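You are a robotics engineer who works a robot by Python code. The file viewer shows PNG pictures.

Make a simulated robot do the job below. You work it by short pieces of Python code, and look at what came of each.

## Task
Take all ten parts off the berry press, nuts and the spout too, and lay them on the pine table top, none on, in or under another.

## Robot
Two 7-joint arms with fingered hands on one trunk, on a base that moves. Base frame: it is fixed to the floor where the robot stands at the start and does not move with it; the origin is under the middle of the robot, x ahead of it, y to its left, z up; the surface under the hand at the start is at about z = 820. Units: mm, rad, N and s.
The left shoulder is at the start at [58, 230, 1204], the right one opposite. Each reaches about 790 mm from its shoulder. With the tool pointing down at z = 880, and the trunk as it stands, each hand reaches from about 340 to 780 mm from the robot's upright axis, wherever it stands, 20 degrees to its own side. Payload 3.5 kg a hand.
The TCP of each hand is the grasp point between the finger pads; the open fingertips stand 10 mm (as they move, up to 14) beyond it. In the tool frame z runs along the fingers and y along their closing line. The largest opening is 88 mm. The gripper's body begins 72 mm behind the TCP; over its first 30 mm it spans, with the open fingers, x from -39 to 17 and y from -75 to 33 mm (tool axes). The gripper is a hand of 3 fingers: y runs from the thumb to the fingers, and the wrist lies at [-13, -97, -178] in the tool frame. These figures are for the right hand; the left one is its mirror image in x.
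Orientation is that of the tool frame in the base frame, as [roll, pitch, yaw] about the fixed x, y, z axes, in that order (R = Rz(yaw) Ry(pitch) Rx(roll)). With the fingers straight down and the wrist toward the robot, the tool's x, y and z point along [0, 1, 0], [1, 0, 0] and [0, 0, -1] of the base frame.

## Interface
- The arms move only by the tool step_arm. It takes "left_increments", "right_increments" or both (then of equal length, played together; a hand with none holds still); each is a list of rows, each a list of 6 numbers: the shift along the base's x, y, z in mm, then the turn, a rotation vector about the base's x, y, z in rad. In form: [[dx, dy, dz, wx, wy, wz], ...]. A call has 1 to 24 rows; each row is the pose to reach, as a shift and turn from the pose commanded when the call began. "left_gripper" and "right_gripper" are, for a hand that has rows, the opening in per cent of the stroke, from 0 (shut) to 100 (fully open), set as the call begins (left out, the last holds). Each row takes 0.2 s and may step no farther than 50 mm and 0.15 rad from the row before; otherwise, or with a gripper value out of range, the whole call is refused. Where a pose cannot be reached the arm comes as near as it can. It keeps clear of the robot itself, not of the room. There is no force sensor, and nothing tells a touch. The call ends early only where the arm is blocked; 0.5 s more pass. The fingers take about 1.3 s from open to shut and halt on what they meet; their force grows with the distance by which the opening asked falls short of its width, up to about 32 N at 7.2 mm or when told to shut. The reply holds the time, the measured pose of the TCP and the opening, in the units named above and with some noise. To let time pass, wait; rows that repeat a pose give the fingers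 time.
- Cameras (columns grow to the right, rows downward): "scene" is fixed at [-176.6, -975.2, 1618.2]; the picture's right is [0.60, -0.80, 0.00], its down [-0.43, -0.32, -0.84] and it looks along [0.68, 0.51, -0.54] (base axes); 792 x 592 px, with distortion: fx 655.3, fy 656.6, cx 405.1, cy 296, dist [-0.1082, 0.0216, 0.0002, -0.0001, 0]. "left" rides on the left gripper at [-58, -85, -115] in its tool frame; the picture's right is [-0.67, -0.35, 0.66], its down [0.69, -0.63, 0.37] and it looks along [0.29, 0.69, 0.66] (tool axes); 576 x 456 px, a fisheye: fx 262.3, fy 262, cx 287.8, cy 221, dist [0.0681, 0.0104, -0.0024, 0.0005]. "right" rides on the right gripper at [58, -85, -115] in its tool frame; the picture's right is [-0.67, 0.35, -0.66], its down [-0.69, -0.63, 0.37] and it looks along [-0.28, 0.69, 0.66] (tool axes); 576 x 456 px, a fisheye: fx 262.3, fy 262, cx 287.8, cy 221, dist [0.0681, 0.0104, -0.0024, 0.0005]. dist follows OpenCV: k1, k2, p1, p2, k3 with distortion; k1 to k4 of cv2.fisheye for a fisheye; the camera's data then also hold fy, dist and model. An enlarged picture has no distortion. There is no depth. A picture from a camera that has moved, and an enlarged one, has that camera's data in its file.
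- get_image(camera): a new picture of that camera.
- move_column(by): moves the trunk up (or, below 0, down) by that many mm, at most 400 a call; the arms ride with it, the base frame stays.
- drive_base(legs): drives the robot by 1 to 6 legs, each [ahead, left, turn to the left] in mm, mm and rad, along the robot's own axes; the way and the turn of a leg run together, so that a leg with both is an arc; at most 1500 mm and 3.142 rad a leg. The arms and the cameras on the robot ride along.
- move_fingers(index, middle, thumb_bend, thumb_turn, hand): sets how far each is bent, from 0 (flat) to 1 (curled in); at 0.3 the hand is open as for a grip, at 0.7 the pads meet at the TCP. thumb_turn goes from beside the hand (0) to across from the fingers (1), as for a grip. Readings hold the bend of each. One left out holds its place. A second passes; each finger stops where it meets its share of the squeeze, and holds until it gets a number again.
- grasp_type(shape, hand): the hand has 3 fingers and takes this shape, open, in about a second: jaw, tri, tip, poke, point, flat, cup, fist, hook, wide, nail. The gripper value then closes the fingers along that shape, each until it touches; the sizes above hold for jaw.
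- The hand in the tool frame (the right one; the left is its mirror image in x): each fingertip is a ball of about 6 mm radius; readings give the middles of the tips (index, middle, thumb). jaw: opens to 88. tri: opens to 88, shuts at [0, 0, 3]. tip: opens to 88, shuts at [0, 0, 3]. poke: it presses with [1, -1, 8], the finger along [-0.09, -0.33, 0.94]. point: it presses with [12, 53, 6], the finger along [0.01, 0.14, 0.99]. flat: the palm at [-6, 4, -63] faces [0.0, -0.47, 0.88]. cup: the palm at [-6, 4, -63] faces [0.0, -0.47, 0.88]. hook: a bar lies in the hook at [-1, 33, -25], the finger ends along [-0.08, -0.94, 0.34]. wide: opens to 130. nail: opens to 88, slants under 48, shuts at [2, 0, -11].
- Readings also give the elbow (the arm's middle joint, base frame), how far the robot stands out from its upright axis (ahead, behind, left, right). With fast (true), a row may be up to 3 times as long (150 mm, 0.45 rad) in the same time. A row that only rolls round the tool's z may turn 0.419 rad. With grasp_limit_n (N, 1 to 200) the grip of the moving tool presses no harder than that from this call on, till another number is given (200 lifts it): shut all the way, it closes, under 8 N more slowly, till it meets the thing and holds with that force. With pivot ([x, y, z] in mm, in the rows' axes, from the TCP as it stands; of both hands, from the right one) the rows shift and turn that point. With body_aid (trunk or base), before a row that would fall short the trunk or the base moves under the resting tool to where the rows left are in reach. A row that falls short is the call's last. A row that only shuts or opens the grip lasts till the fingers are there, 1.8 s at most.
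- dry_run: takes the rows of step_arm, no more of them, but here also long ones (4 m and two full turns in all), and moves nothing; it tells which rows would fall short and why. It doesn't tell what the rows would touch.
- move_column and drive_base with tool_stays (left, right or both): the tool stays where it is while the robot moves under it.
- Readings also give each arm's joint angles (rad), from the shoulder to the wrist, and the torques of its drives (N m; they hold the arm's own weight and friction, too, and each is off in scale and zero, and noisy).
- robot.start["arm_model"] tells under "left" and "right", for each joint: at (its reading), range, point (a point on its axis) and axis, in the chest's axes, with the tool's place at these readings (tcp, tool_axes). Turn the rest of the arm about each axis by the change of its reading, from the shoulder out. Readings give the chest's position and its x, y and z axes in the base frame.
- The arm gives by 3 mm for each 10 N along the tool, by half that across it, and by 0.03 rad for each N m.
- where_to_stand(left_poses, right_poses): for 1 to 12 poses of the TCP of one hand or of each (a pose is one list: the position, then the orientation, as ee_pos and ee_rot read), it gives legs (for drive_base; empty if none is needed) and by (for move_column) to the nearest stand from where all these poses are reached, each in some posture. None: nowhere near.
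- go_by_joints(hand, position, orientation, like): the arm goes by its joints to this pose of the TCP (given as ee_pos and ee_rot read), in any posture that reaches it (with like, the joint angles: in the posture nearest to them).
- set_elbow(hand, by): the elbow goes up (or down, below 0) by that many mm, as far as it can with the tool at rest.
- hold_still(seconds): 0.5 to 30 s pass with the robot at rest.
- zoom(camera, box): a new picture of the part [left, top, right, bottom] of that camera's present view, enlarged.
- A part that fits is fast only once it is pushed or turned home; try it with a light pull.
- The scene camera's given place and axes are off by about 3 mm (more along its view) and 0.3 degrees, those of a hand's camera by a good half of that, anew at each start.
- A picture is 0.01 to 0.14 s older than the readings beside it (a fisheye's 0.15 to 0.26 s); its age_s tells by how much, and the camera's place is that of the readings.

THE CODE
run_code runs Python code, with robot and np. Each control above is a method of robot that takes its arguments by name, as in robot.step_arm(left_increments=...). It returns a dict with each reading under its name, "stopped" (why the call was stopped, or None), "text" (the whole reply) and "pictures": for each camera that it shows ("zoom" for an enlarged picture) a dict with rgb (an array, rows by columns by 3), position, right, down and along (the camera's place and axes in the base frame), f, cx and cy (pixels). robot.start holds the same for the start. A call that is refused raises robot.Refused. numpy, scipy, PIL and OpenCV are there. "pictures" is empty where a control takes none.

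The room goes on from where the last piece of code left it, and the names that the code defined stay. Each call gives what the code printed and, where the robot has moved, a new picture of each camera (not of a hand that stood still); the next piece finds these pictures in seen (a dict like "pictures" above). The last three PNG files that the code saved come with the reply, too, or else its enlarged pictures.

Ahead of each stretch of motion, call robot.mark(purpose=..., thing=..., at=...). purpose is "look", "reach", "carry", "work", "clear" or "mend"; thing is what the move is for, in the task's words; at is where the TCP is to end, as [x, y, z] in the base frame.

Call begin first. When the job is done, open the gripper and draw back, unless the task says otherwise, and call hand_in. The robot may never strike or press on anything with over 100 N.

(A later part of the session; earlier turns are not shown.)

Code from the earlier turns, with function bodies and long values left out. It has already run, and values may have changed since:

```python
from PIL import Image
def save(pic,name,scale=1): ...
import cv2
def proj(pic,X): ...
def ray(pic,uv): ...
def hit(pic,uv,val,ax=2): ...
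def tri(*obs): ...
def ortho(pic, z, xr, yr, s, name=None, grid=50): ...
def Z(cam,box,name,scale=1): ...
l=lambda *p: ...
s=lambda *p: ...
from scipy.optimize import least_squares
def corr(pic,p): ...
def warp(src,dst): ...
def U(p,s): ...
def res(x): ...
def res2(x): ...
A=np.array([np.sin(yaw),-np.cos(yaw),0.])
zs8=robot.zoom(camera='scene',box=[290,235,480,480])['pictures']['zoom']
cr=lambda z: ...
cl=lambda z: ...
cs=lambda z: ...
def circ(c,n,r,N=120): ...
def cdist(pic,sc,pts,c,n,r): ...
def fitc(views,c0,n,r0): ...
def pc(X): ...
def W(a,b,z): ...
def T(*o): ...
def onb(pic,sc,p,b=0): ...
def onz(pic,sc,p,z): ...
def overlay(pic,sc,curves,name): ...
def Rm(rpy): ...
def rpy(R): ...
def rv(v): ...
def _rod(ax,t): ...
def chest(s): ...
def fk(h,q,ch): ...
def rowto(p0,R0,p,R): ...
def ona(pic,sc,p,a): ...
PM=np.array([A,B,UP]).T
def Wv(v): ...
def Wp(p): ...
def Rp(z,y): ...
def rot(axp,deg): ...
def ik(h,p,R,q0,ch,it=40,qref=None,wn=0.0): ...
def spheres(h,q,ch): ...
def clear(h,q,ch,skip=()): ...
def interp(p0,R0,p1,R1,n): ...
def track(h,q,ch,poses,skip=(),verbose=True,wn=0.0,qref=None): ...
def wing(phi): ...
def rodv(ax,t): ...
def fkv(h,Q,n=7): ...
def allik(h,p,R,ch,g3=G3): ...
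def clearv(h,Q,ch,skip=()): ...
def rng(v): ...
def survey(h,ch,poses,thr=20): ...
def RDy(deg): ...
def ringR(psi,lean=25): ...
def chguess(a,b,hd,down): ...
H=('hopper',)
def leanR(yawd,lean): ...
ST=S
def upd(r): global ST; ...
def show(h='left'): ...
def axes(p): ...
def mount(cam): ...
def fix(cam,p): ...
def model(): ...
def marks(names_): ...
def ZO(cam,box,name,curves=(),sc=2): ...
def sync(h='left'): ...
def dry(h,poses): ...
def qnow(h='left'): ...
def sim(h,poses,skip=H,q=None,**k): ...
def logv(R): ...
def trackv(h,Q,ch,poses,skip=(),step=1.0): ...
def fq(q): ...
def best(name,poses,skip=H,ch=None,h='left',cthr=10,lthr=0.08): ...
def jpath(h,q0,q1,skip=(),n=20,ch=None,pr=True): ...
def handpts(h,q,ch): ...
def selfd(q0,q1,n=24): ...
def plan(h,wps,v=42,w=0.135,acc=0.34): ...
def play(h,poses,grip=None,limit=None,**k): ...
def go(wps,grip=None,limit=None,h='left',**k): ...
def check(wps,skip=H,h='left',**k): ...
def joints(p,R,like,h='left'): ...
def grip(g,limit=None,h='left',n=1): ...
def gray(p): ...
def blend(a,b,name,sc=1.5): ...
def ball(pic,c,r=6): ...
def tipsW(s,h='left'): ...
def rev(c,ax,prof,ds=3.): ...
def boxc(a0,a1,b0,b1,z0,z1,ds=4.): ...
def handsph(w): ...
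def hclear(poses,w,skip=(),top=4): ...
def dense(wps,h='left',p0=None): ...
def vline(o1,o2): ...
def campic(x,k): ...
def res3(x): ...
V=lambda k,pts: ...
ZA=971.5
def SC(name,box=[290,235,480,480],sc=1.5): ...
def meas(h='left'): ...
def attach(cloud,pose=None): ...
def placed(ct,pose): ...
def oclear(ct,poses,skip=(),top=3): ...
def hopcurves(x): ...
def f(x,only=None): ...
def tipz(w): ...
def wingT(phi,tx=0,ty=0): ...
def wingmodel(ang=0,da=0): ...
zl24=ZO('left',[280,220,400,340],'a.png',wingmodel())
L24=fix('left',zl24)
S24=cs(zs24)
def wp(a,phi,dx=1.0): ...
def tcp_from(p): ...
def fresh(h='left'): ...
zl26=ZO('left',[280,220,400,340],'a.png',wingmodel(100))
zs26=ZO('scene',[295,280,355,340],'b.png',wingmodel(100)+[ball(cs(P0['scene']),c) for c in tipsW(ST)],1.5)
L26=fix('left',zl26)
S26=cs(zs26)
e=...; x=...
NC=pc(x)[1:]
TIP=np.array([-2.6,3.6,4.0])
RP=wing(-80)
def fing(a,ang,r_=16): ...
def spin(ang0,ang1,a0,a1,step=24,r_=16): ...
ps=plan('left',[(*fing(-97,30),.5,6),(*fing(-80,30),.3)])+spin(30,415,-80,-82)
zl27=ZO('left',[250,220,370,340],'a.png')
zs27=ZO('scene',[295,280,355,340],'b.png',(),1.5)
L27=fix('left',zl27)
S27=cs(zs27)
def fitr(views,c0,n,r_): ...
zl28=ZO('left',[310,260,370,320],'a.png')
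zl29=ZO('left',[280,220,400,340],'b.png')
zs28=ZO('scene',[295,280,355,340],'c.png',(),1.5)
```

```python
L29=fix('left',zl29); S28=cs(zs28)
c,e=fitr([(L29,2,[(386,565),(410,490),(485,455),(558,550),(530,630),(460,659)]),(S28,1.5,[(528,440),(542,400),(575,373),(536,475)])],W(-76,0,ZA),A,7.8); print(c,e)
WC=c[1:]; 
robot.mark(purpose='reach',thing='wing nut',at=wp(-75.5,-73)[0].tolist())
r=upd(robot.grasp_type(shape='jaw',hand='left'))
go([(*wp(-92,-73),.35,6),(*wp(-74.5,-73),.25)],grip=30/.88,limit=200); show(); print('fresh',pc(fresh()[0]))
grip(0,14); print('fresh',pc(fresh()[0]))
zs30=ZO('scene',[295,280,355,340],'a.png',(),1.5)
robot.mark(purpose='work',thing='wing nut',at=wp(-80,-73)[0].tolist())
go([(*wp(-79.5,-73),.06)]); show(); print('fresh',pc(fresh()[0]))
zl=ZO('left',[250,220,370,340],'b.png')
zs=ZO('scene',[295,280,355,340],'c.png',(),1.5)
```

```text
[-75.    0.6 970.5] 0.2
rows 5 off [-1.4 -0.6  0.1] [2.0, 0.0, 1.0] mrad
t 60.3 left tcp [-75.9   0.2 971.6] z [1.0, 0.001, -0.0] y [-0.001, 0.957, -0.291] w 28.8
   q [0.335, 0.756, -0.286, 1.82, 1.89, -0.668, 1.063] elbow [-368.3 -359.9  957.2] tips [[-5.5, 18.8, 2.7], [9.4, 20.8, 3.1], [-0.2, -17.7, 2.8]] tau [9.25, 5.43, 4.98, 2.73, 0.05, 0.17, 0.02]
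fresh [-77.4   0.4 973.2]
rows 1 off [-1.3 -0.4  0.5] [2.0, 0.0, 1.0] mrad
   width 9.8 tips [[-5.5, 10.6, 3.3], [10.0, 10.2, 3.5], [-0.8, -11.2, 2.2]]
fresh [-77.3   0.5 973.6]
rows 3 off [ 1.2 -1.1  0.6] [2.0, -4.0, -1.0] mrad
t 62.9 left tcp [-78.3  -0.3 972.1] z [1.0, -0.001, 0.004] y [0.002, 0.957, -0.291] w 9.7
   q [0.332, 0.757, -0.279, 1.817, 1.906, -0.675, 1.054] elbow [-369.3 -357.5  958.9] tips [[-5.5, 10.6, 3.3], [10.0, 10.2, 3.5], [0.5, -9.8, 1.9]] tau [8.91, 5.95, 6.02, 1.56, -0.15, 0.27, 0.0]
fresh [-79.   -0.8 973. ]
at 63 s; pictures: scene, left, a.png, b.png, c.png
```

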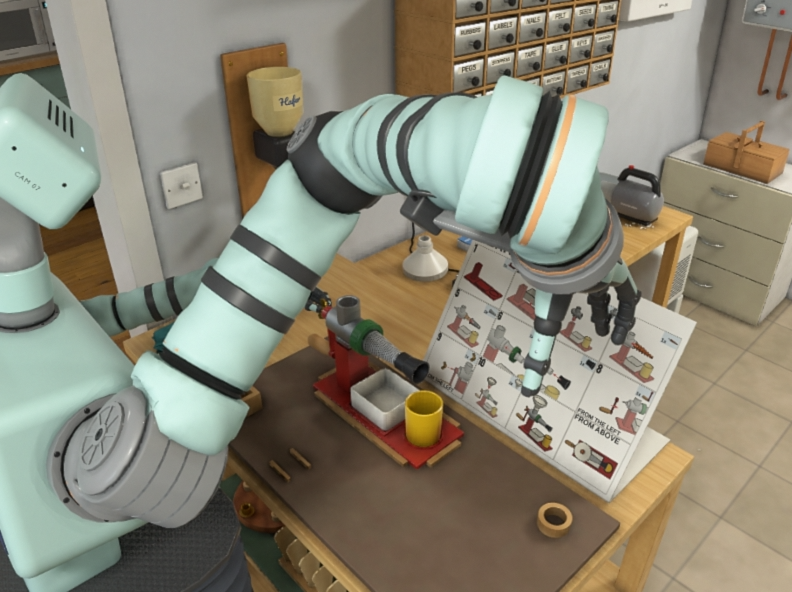

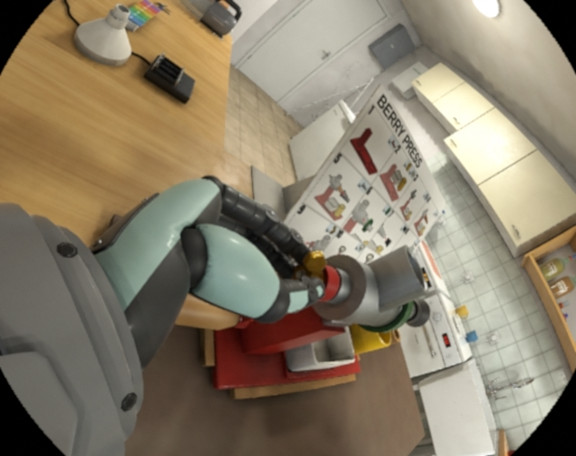

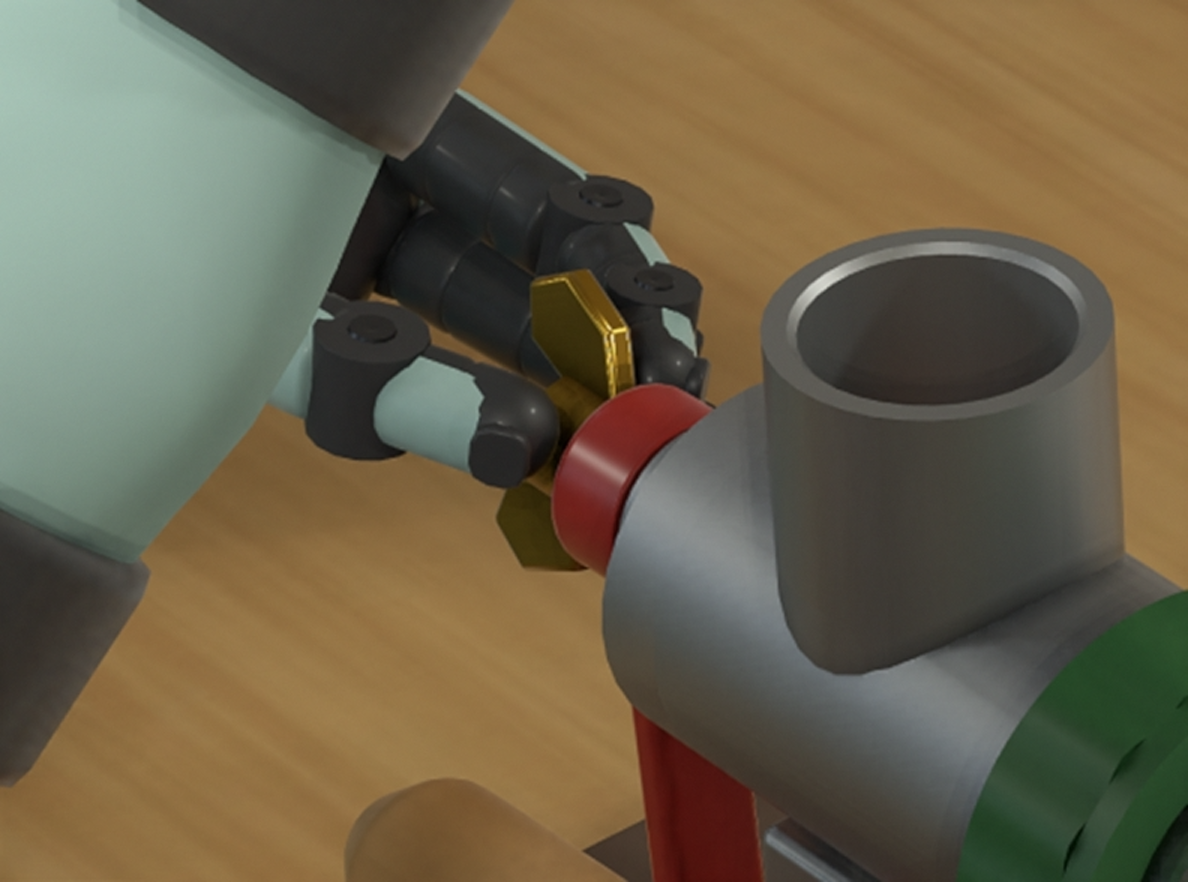

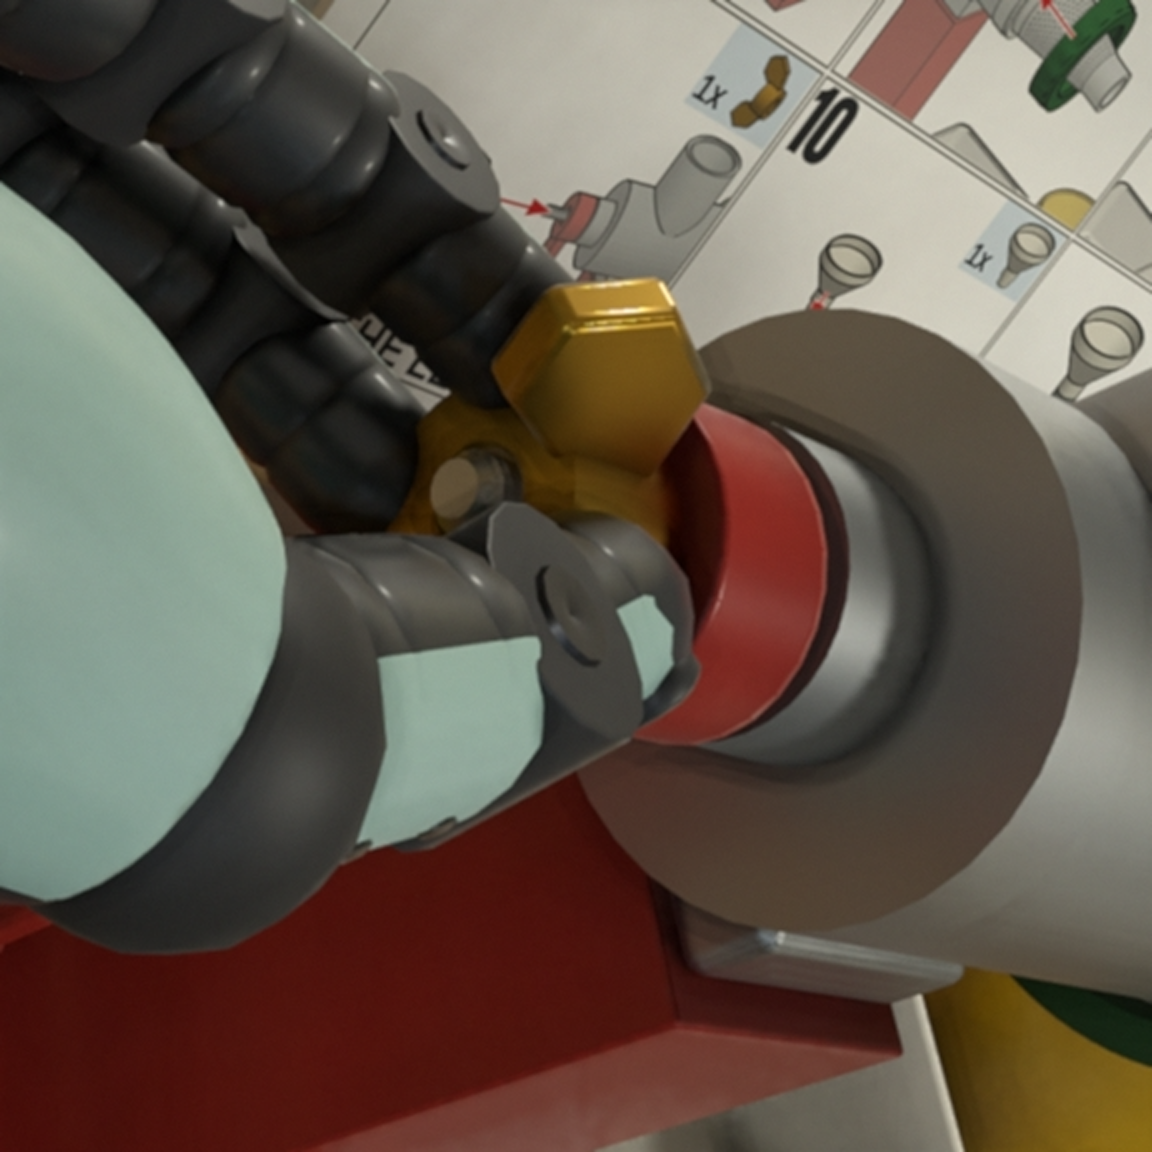

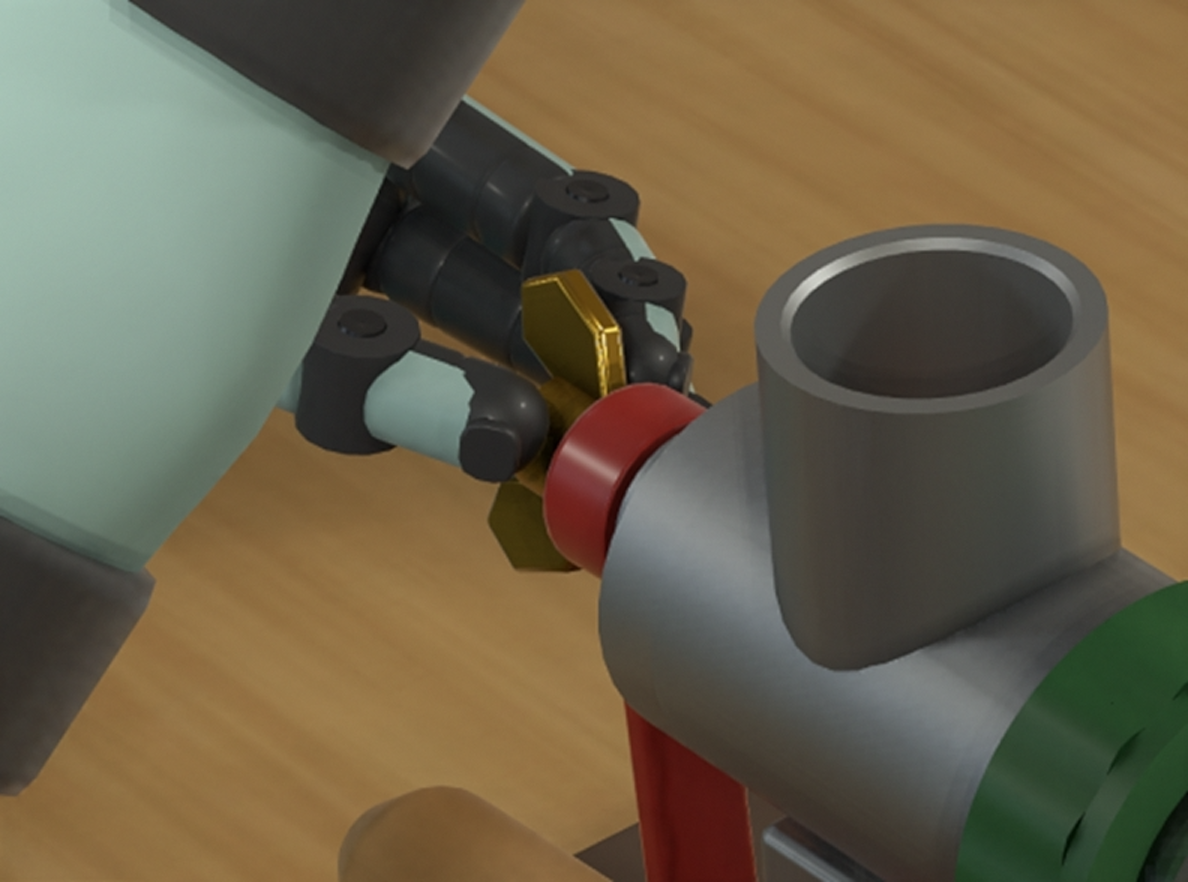

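```python
def crop(p,sc,cx,cy,half,out=560):
    im=np.ascontiguousarray(p['rgb']).astype(np.uint8); M=np.array([[1,0,0],[0,1,0]],float); k=out/(2*half/sc)
    M=np.array([[k,0,out/2-k*((cx+.5)/sc-.5)],[0,k,out/2-k*((cy+.5)/sc-.5)]]); return cv2.warpAffine(im,M,(out,out),flags=cv2.INTER_CUBIC)
Image.fromarray(np.vstack([np.hstack([crop(zl24,2,460,603,70),crop(zl26,2,481,594,70)]),np.hstack([crop(zl29,2,470,555,70),crop(zl28,2,427,425,140)])])).save('a.png')
Image.fromarray(np.vstack([np.hstack([crop(zl24,2,690,640,130),crop(zl26,2,710,630,130)]),np.hstack([crop(zl29,2,695,600,130),crop(zl28,2,860,500,260)])])).save('b.png')
def force(dtau,h='left'):
    p,R,P,AX=fk(h,qnow(h),chest(ST)); J=np.cross(AX,p-P)/1000; return PM.T@np.linalg.lstsq(J,-np.array(dtau),rcond=None)[0],J@PM
F,J=force(np.array([8.91,5.95,6.02,1.56,-0.15,0.27,0.0])-[9.25,5.43,4.98,2.73,0.05,0.17,0.02]); print(F); print(np.round(J,2).tolist())
```

```text
[ 2.3 -1.8  0.5]
[[0.14, 0.18, 0.44], [-0.28, 0.04, -0.05], [-0.28, 0.2, 0.32], [0.25, -0.22, 0.3], [0.03, -0.04, 0.11], [-0.05, 0.12, 0.14], [-0.01, 0.02, 0.03]]
at 63 s; pictures: a.png, b.png
```

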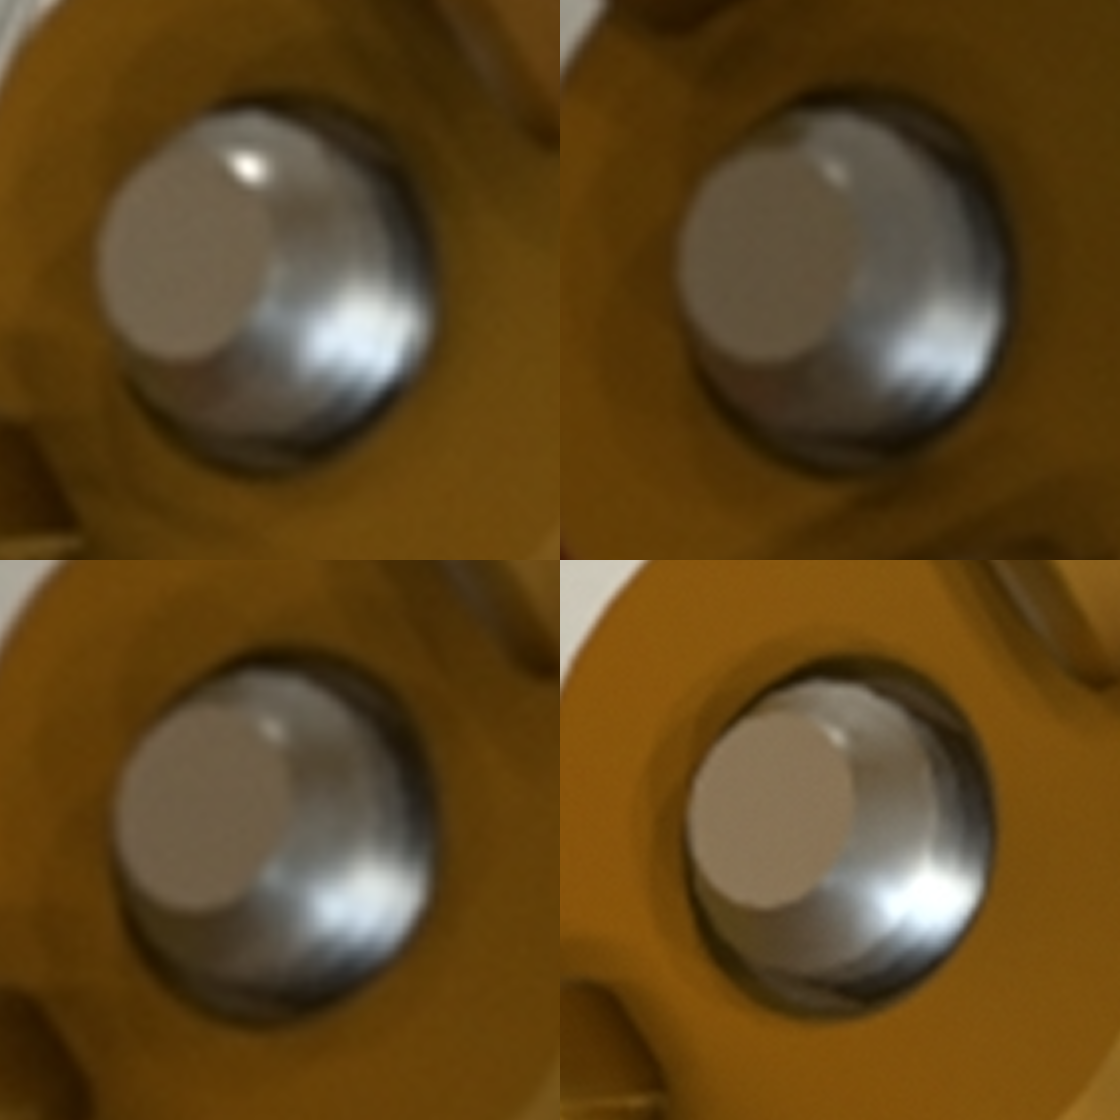

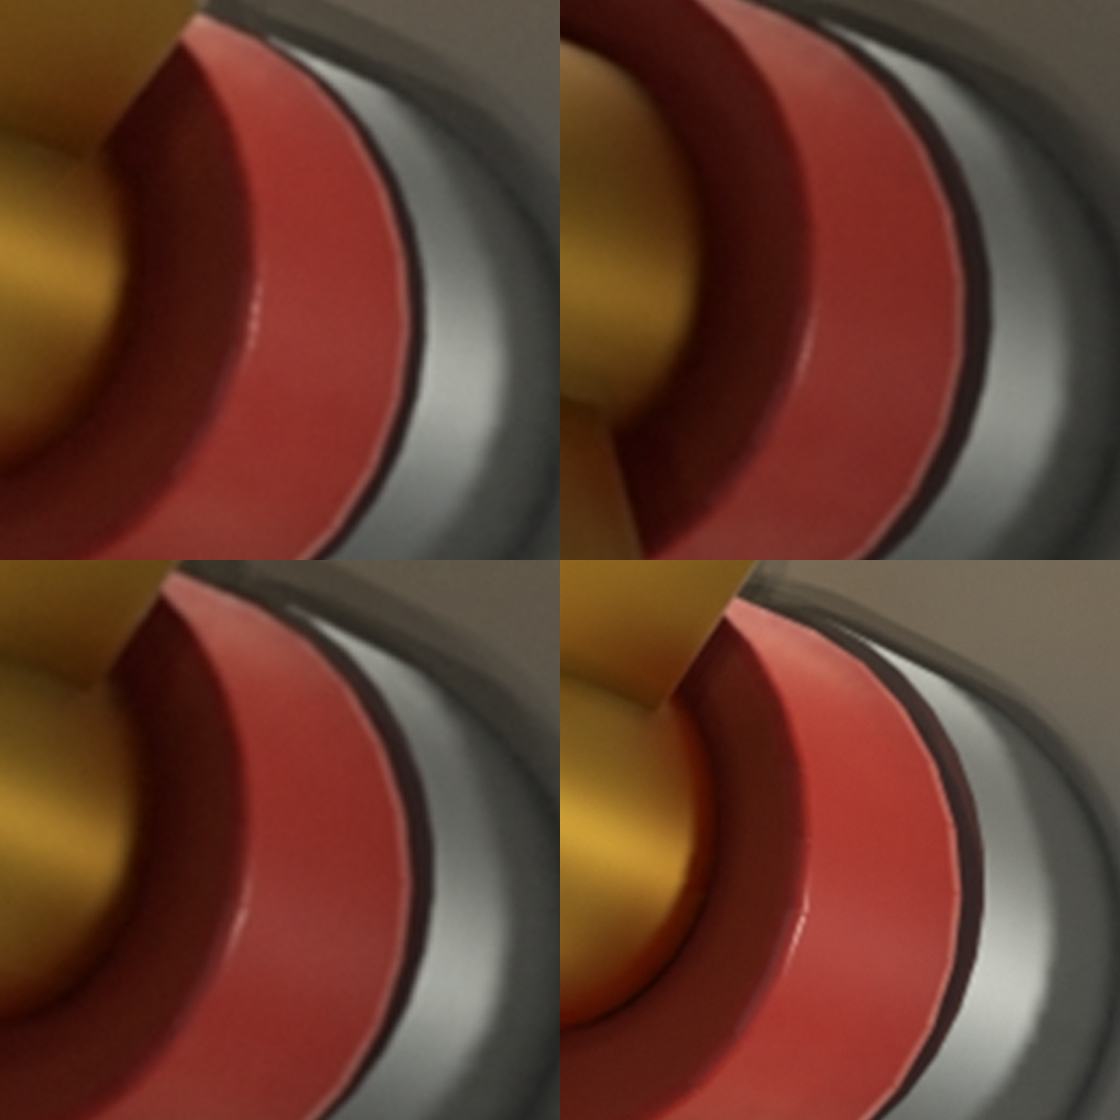

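```python
tau0=np.array([9.25,5.43,4.98,2.73,0.05,0.17,0.02])
go([(*wp(-83.5,-73),.05)],grip=0,limit=20); show(); print('fresh',pc(fresh()[0]),'F',force(np.array(ST['left_joint torques'])-tau0)[0])
zl=ZO('left',[250,220,370,340],'b.png')
z=robot.zoom(camera='scene',box=[290,235,480,480])['pictures']['zoom']; blend(zs8,z,'c.png',1.5)
```

```text
rows 3 off [-1.6  0.5 -0.6] [2.0, -1.0, 0.0] mrad
t 64.8 left tcp [-85.1   1.4 970.9] z [1.0, 0.0, 0.001] y [0.0, 0.957, -0.291] w 0.1
   q [0.326, 0.761, -0.269, 1.812, 1.925, -0.686, 1.04] elbow [-370.4 -362.1  956.8] tips [[-5.4, 2.1, 2.6], [9.0, 5.4, 3.3], [0.9, 2.4, -0.5]] tau [9.69, 4.38, 4.56, 4.08, 0.34, 0.05, 0.02]
fresh [-86.2   2.  971.8] F [-2.4  1.7 -1.3]
at 65 s; pictures: scene, left, b.png, c.png
```

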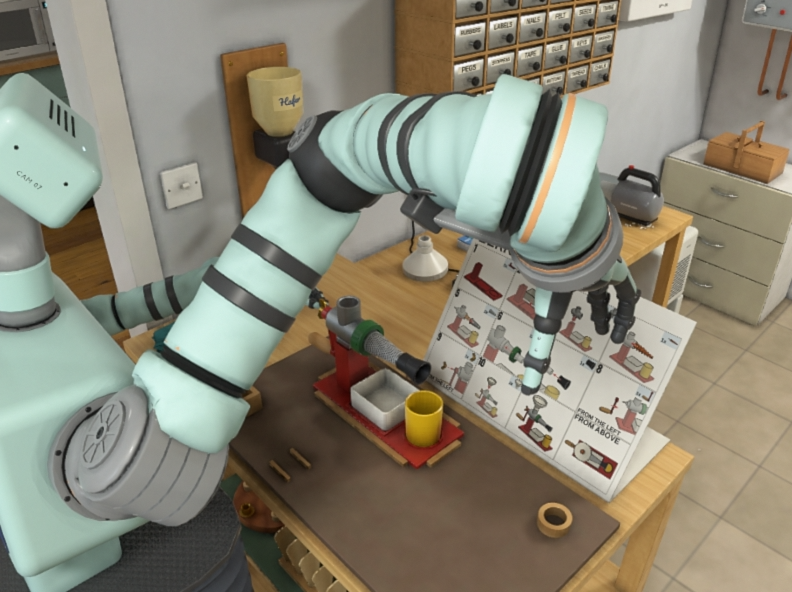

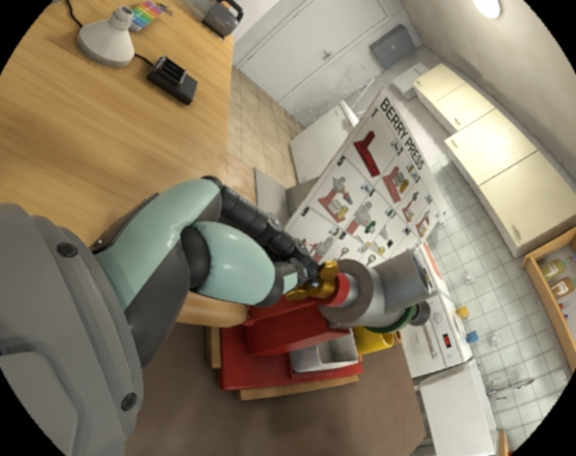

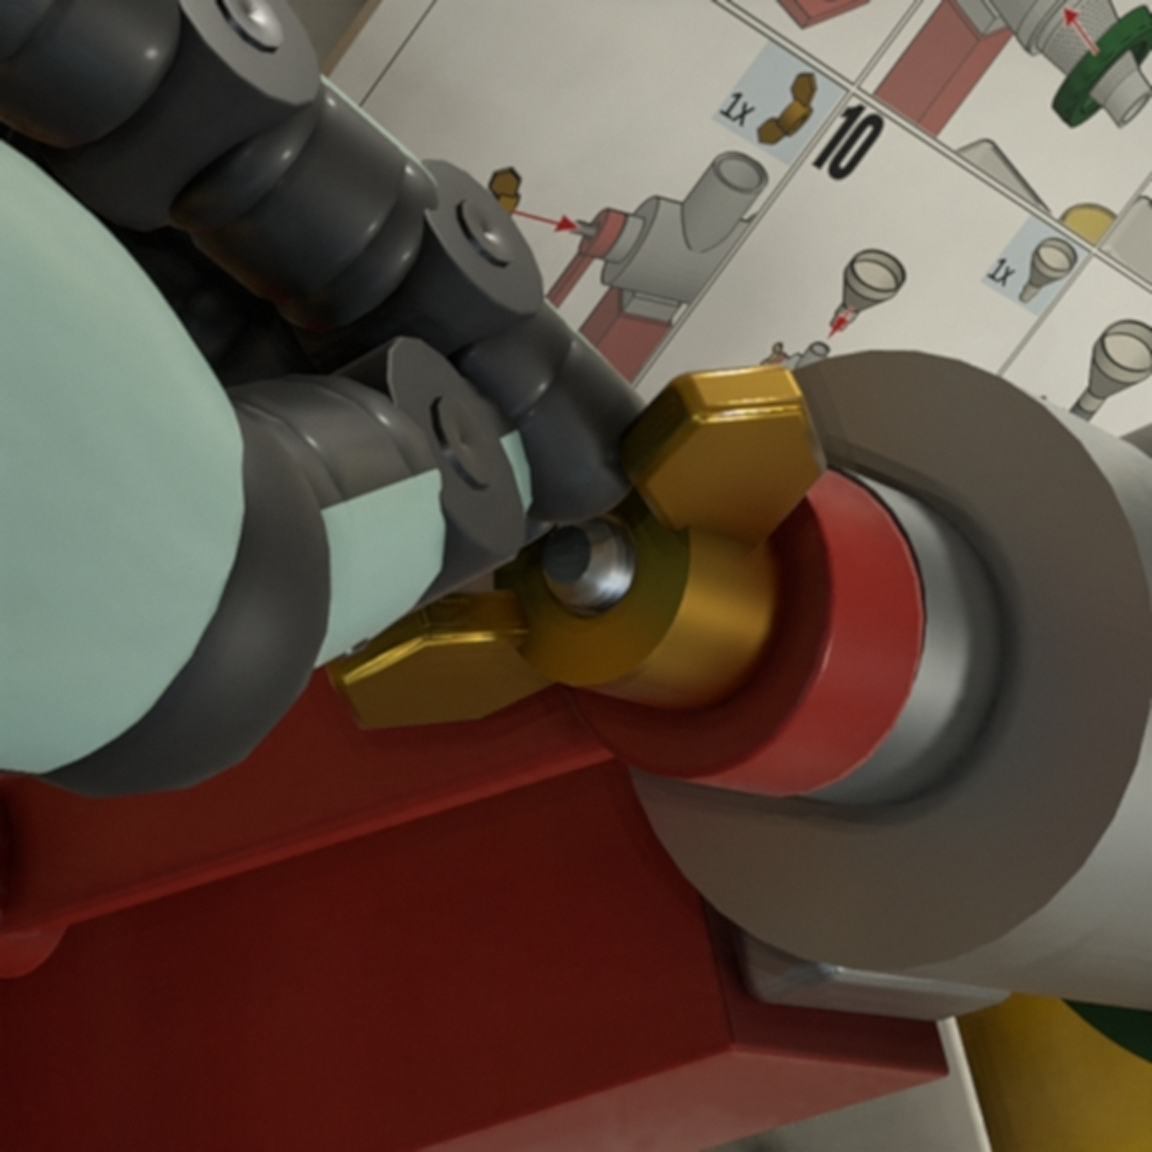

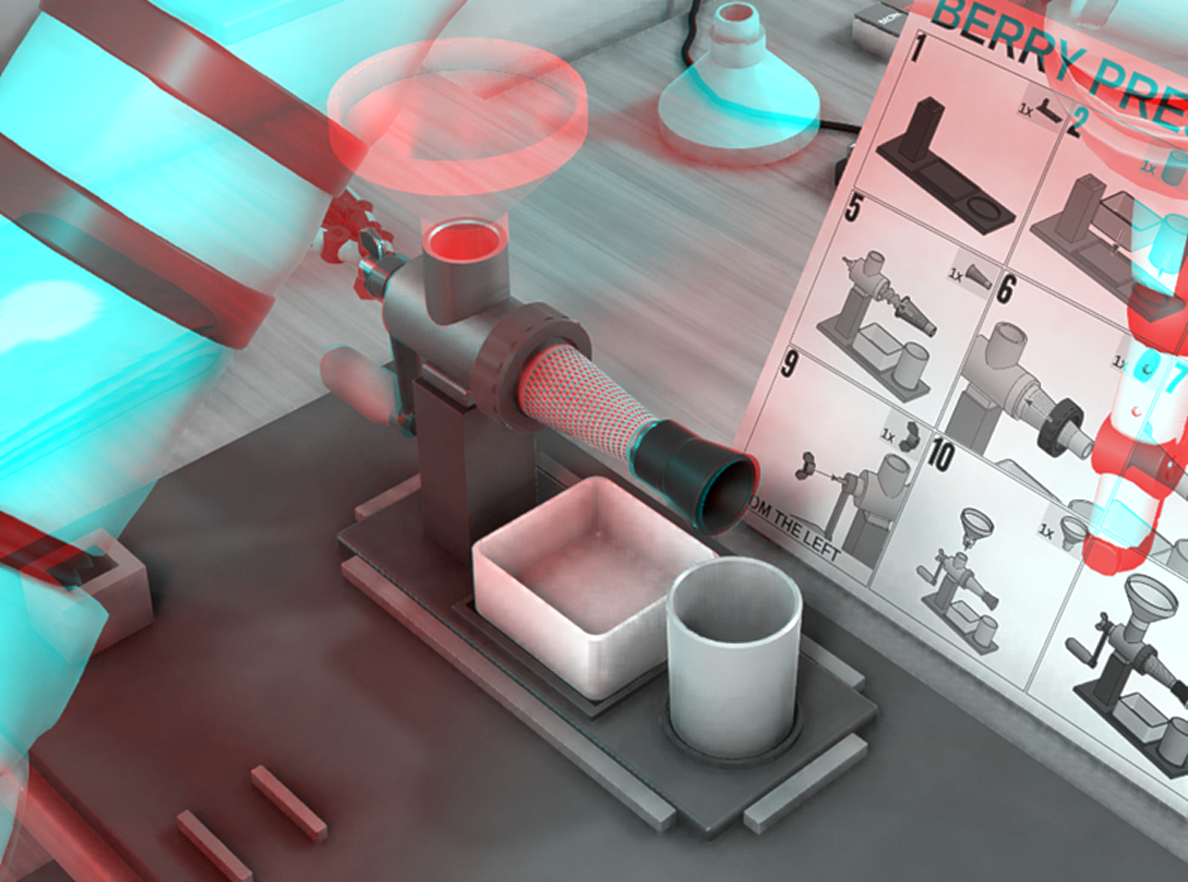

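```python
print(WC, NC, TIP)
show()
```

```text
[  0.6 970.5] [ -3.4 970.4] [-2.6  3.6  4. ]
t 64.8 left tcp [-85.1   1.4 970.9] z [1.0, 0.0, 0.001] y [0.0, 0.957, -0.291] w 0.1
   q [0.326, 0.761, -0.269, 1.812, 1.925, -0.686, 1.04] elbow [-370.4 -362.1  956.8] tips [[-5.4, 2.1, 2.6], [9.0, 5.4, 3.3], [0.9, 2.4, -0.5]] tau [9.69, 4.38, 4.56, 4.08, 0.34, 0.05, 0.02]
at 65 s; pictures: none, as the robot has not moved
```

```python
z1=Z('scene',[295,280,355,340],'a1.png',1)
pl=robot.get_image(camera='left')['pictures']['left']; save(pl,'a2.png',1.5)
ps=robot.get_image(camera='scene')['pictures']['scene']; save(ps,'a3.png',1.5)
```

```text
at 65 s; pictures: a1.png, a2.png, a3.png
```

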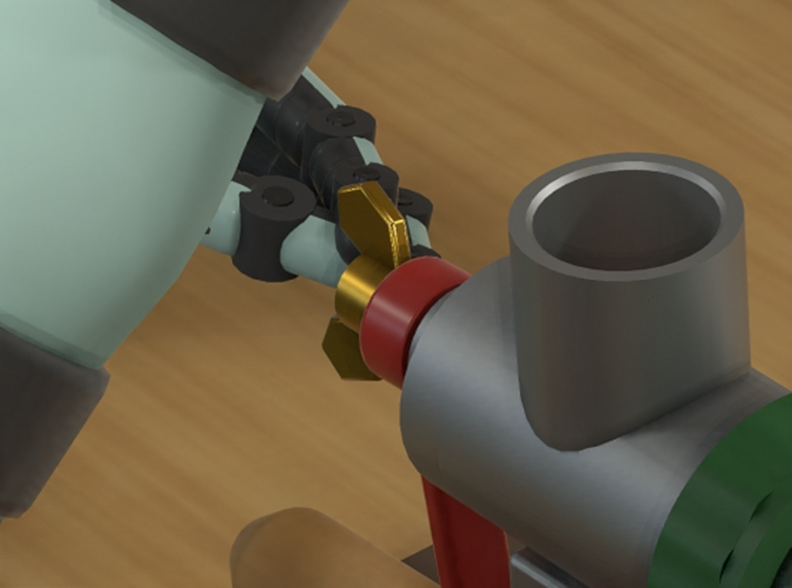

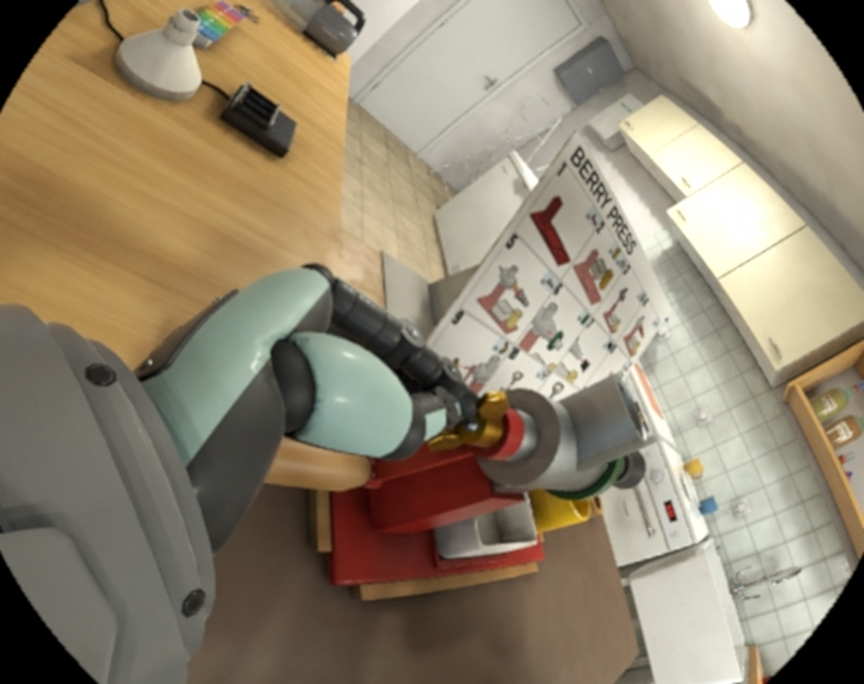

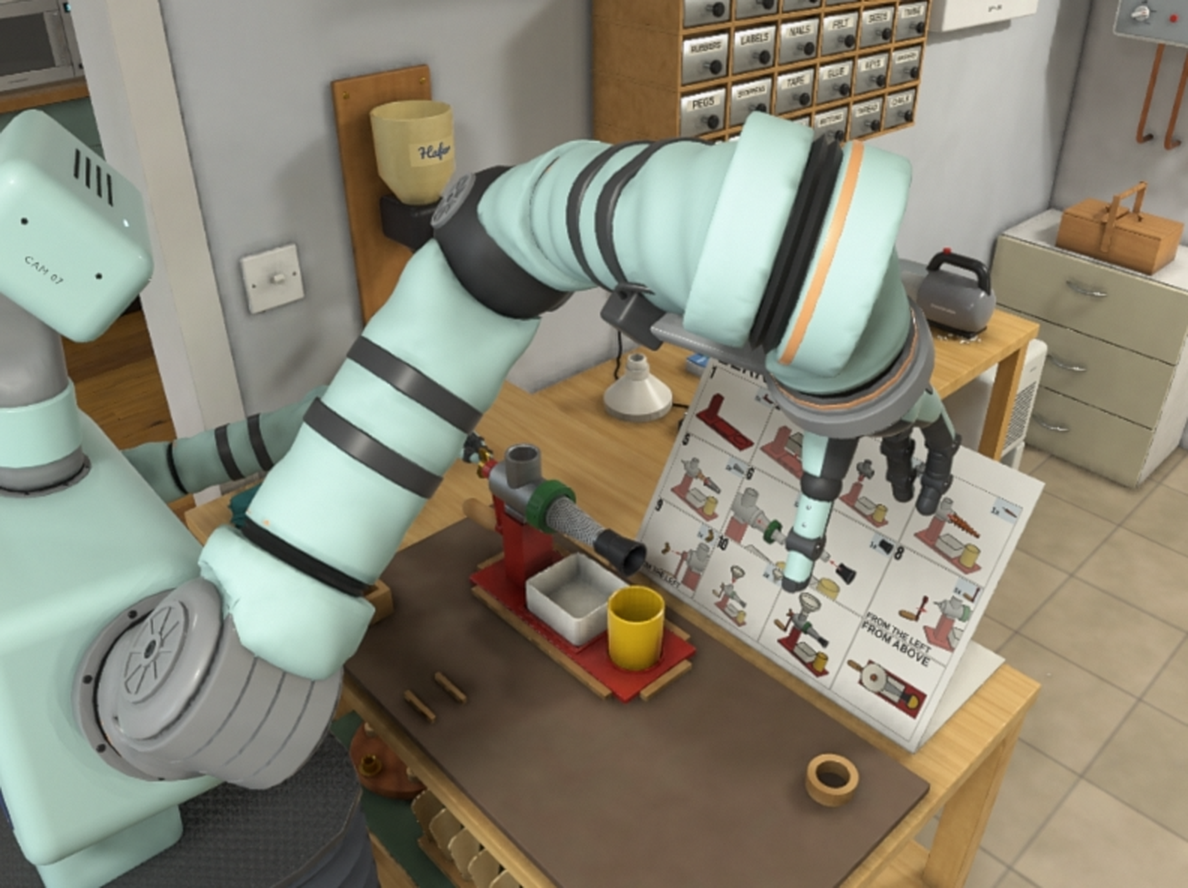

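```python
z2=Z('left',[270,245,366,321],'a1.png',1.5)
z3=Z('scene',[420,340,510,420],'a2.png',1.3)
z4=Z('scene',[475,315,595,405],'a3.png',1.3)
```

```text
at 65 s; pictures: a1.png, a2.png, a3.png
```

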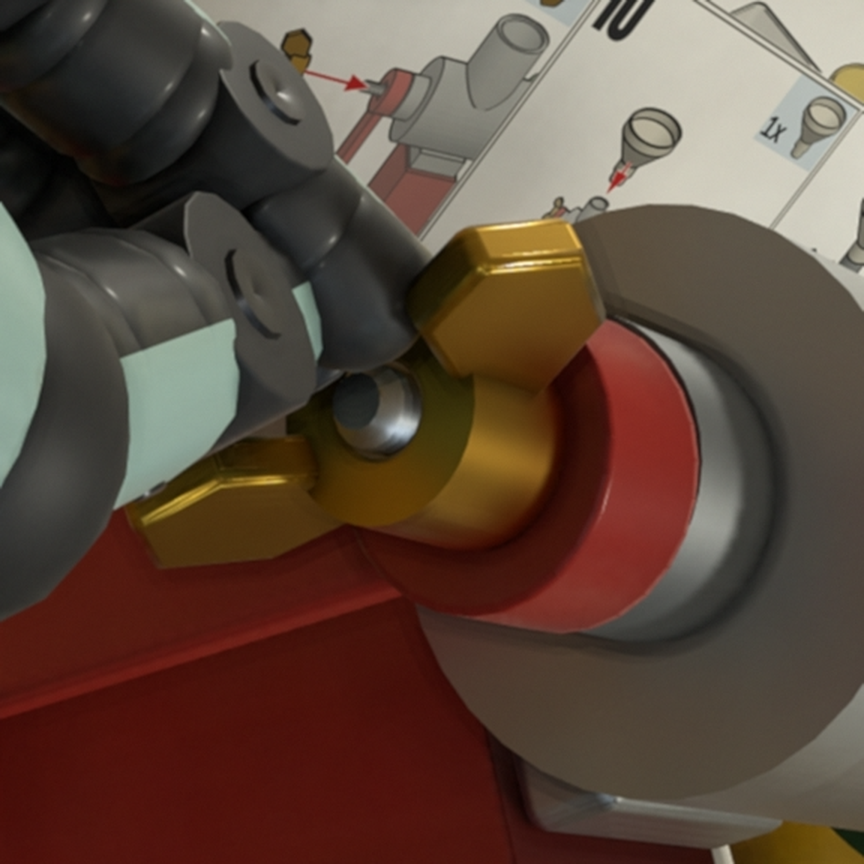

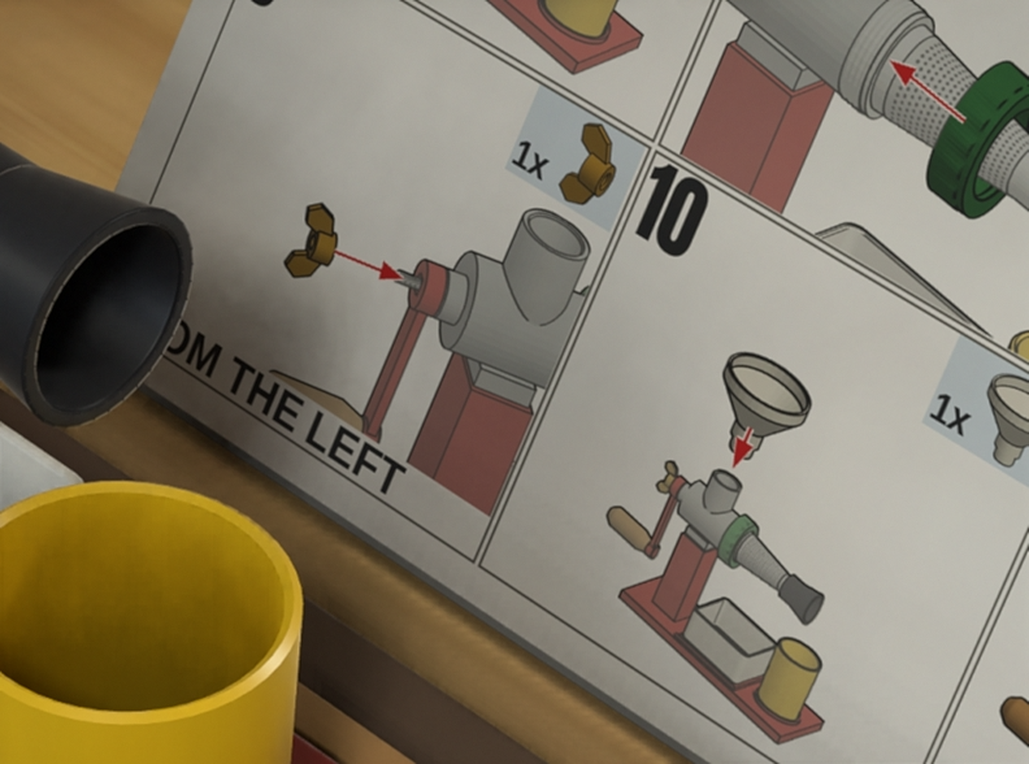

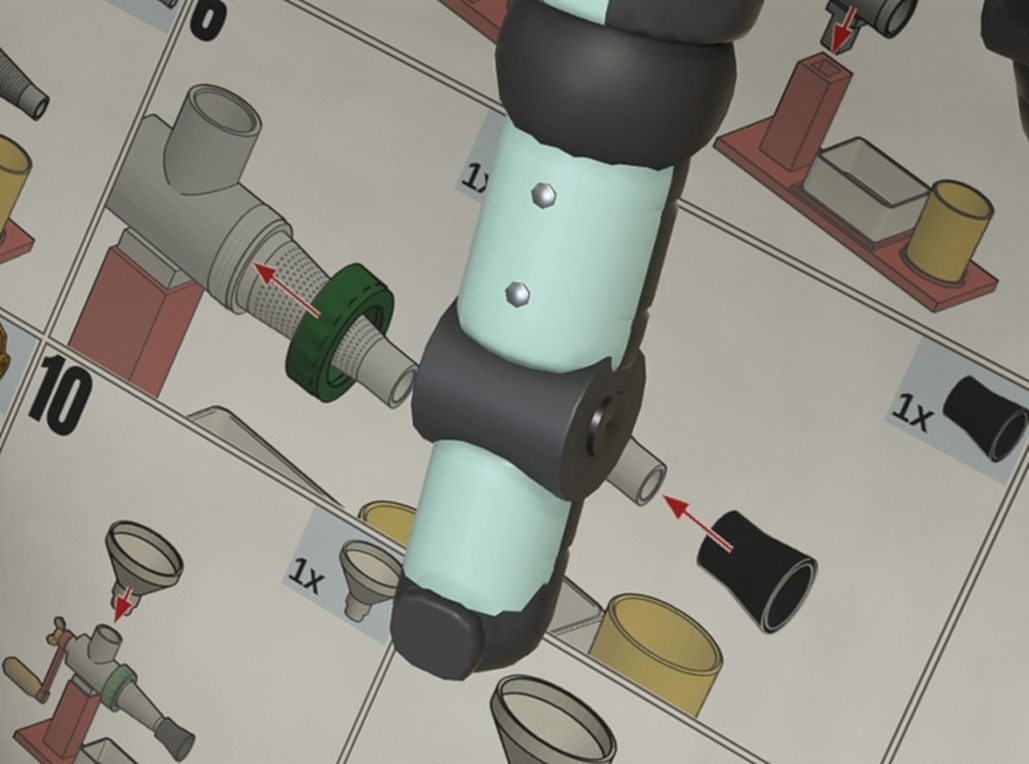

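```python
zs_before=z1; zl_before=z2
NC=np.array([-0.5,970.5]); RP=wing(-73); TIP=np.array([0,-30.5,6.0])
p,R=fing(-80.5,287,18)
print(pc(p))
ps_=[fing(-78,a_,16) for a_ in range(287,287+360,30)]
print(hclear(ps_,48,H) if True else '')
print(dry('left',ps_))
```

```text
[-86.5  11.5 966.8]
[((-6, 'thumb', 8), 'wing'), ((11, 'thumb', 1), 'crank'), ((23, 'thumb', 1), 'body'), ((49, 'wrist', 8), 'shirt')]
every row is in reach
at 65 s; pictures: scene
```

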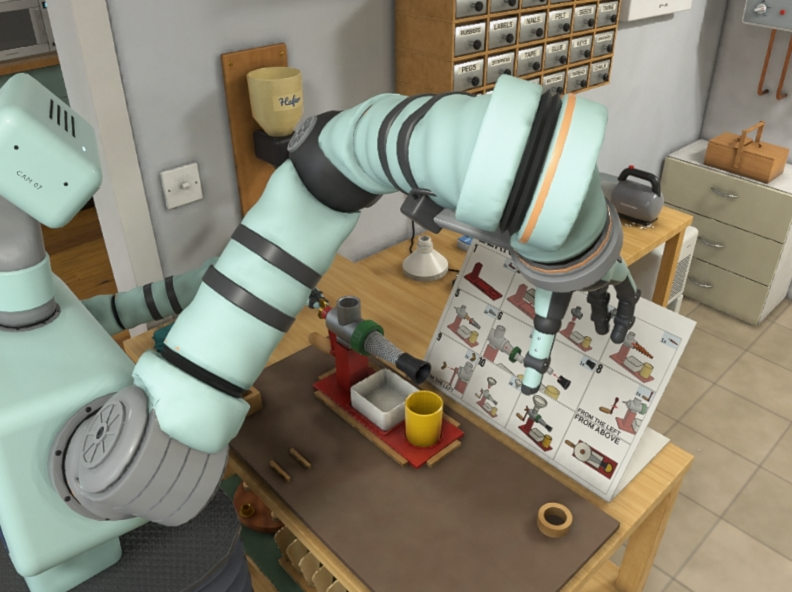

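```python
p,R=fing(-79,287,17)
robot.mark(purpose='work',thing='wing nut',at=p.tolist())
go([(p,R,0.08)],grip=55); show()
print([pc(t) for t in tipsW(ST)])
z2=Z('left',[250,225,380,335],'a1.png',1.3); z1=Z('scene',[295,280,355,340],'a2.png',1)
```

```text
rows 7 off [ 0.1 -0.  -1.1] [2.0, -1.0, 0.0] mrad
t 67.6 left tcp [-84.9  12.4 965.5] z [1.0, 0.0, 0.001] y [0.0, 0.957, -0.291] w 48.9
   q [0.351, 0.738, -0.267, 1.752, 1.958, -0.712, 1.0] elbow [-364.8 -355.5  955.2] tips [[-5.8, 29.8, 3.7], [8.8, 30.3, 2.7], [-0.2, -31.4, 3.1]] tau [8.89, 4.78, 5.02, 3.32, -0.01, 0.21, -0.01]
[array([-81.2,  42.6, 962.4]), array([-82.2,  38.8, 948.3]), array([-81.8, -17.6, 974.8])]
at 68 s; pictures: scene, left, a1.png, a2.png
```

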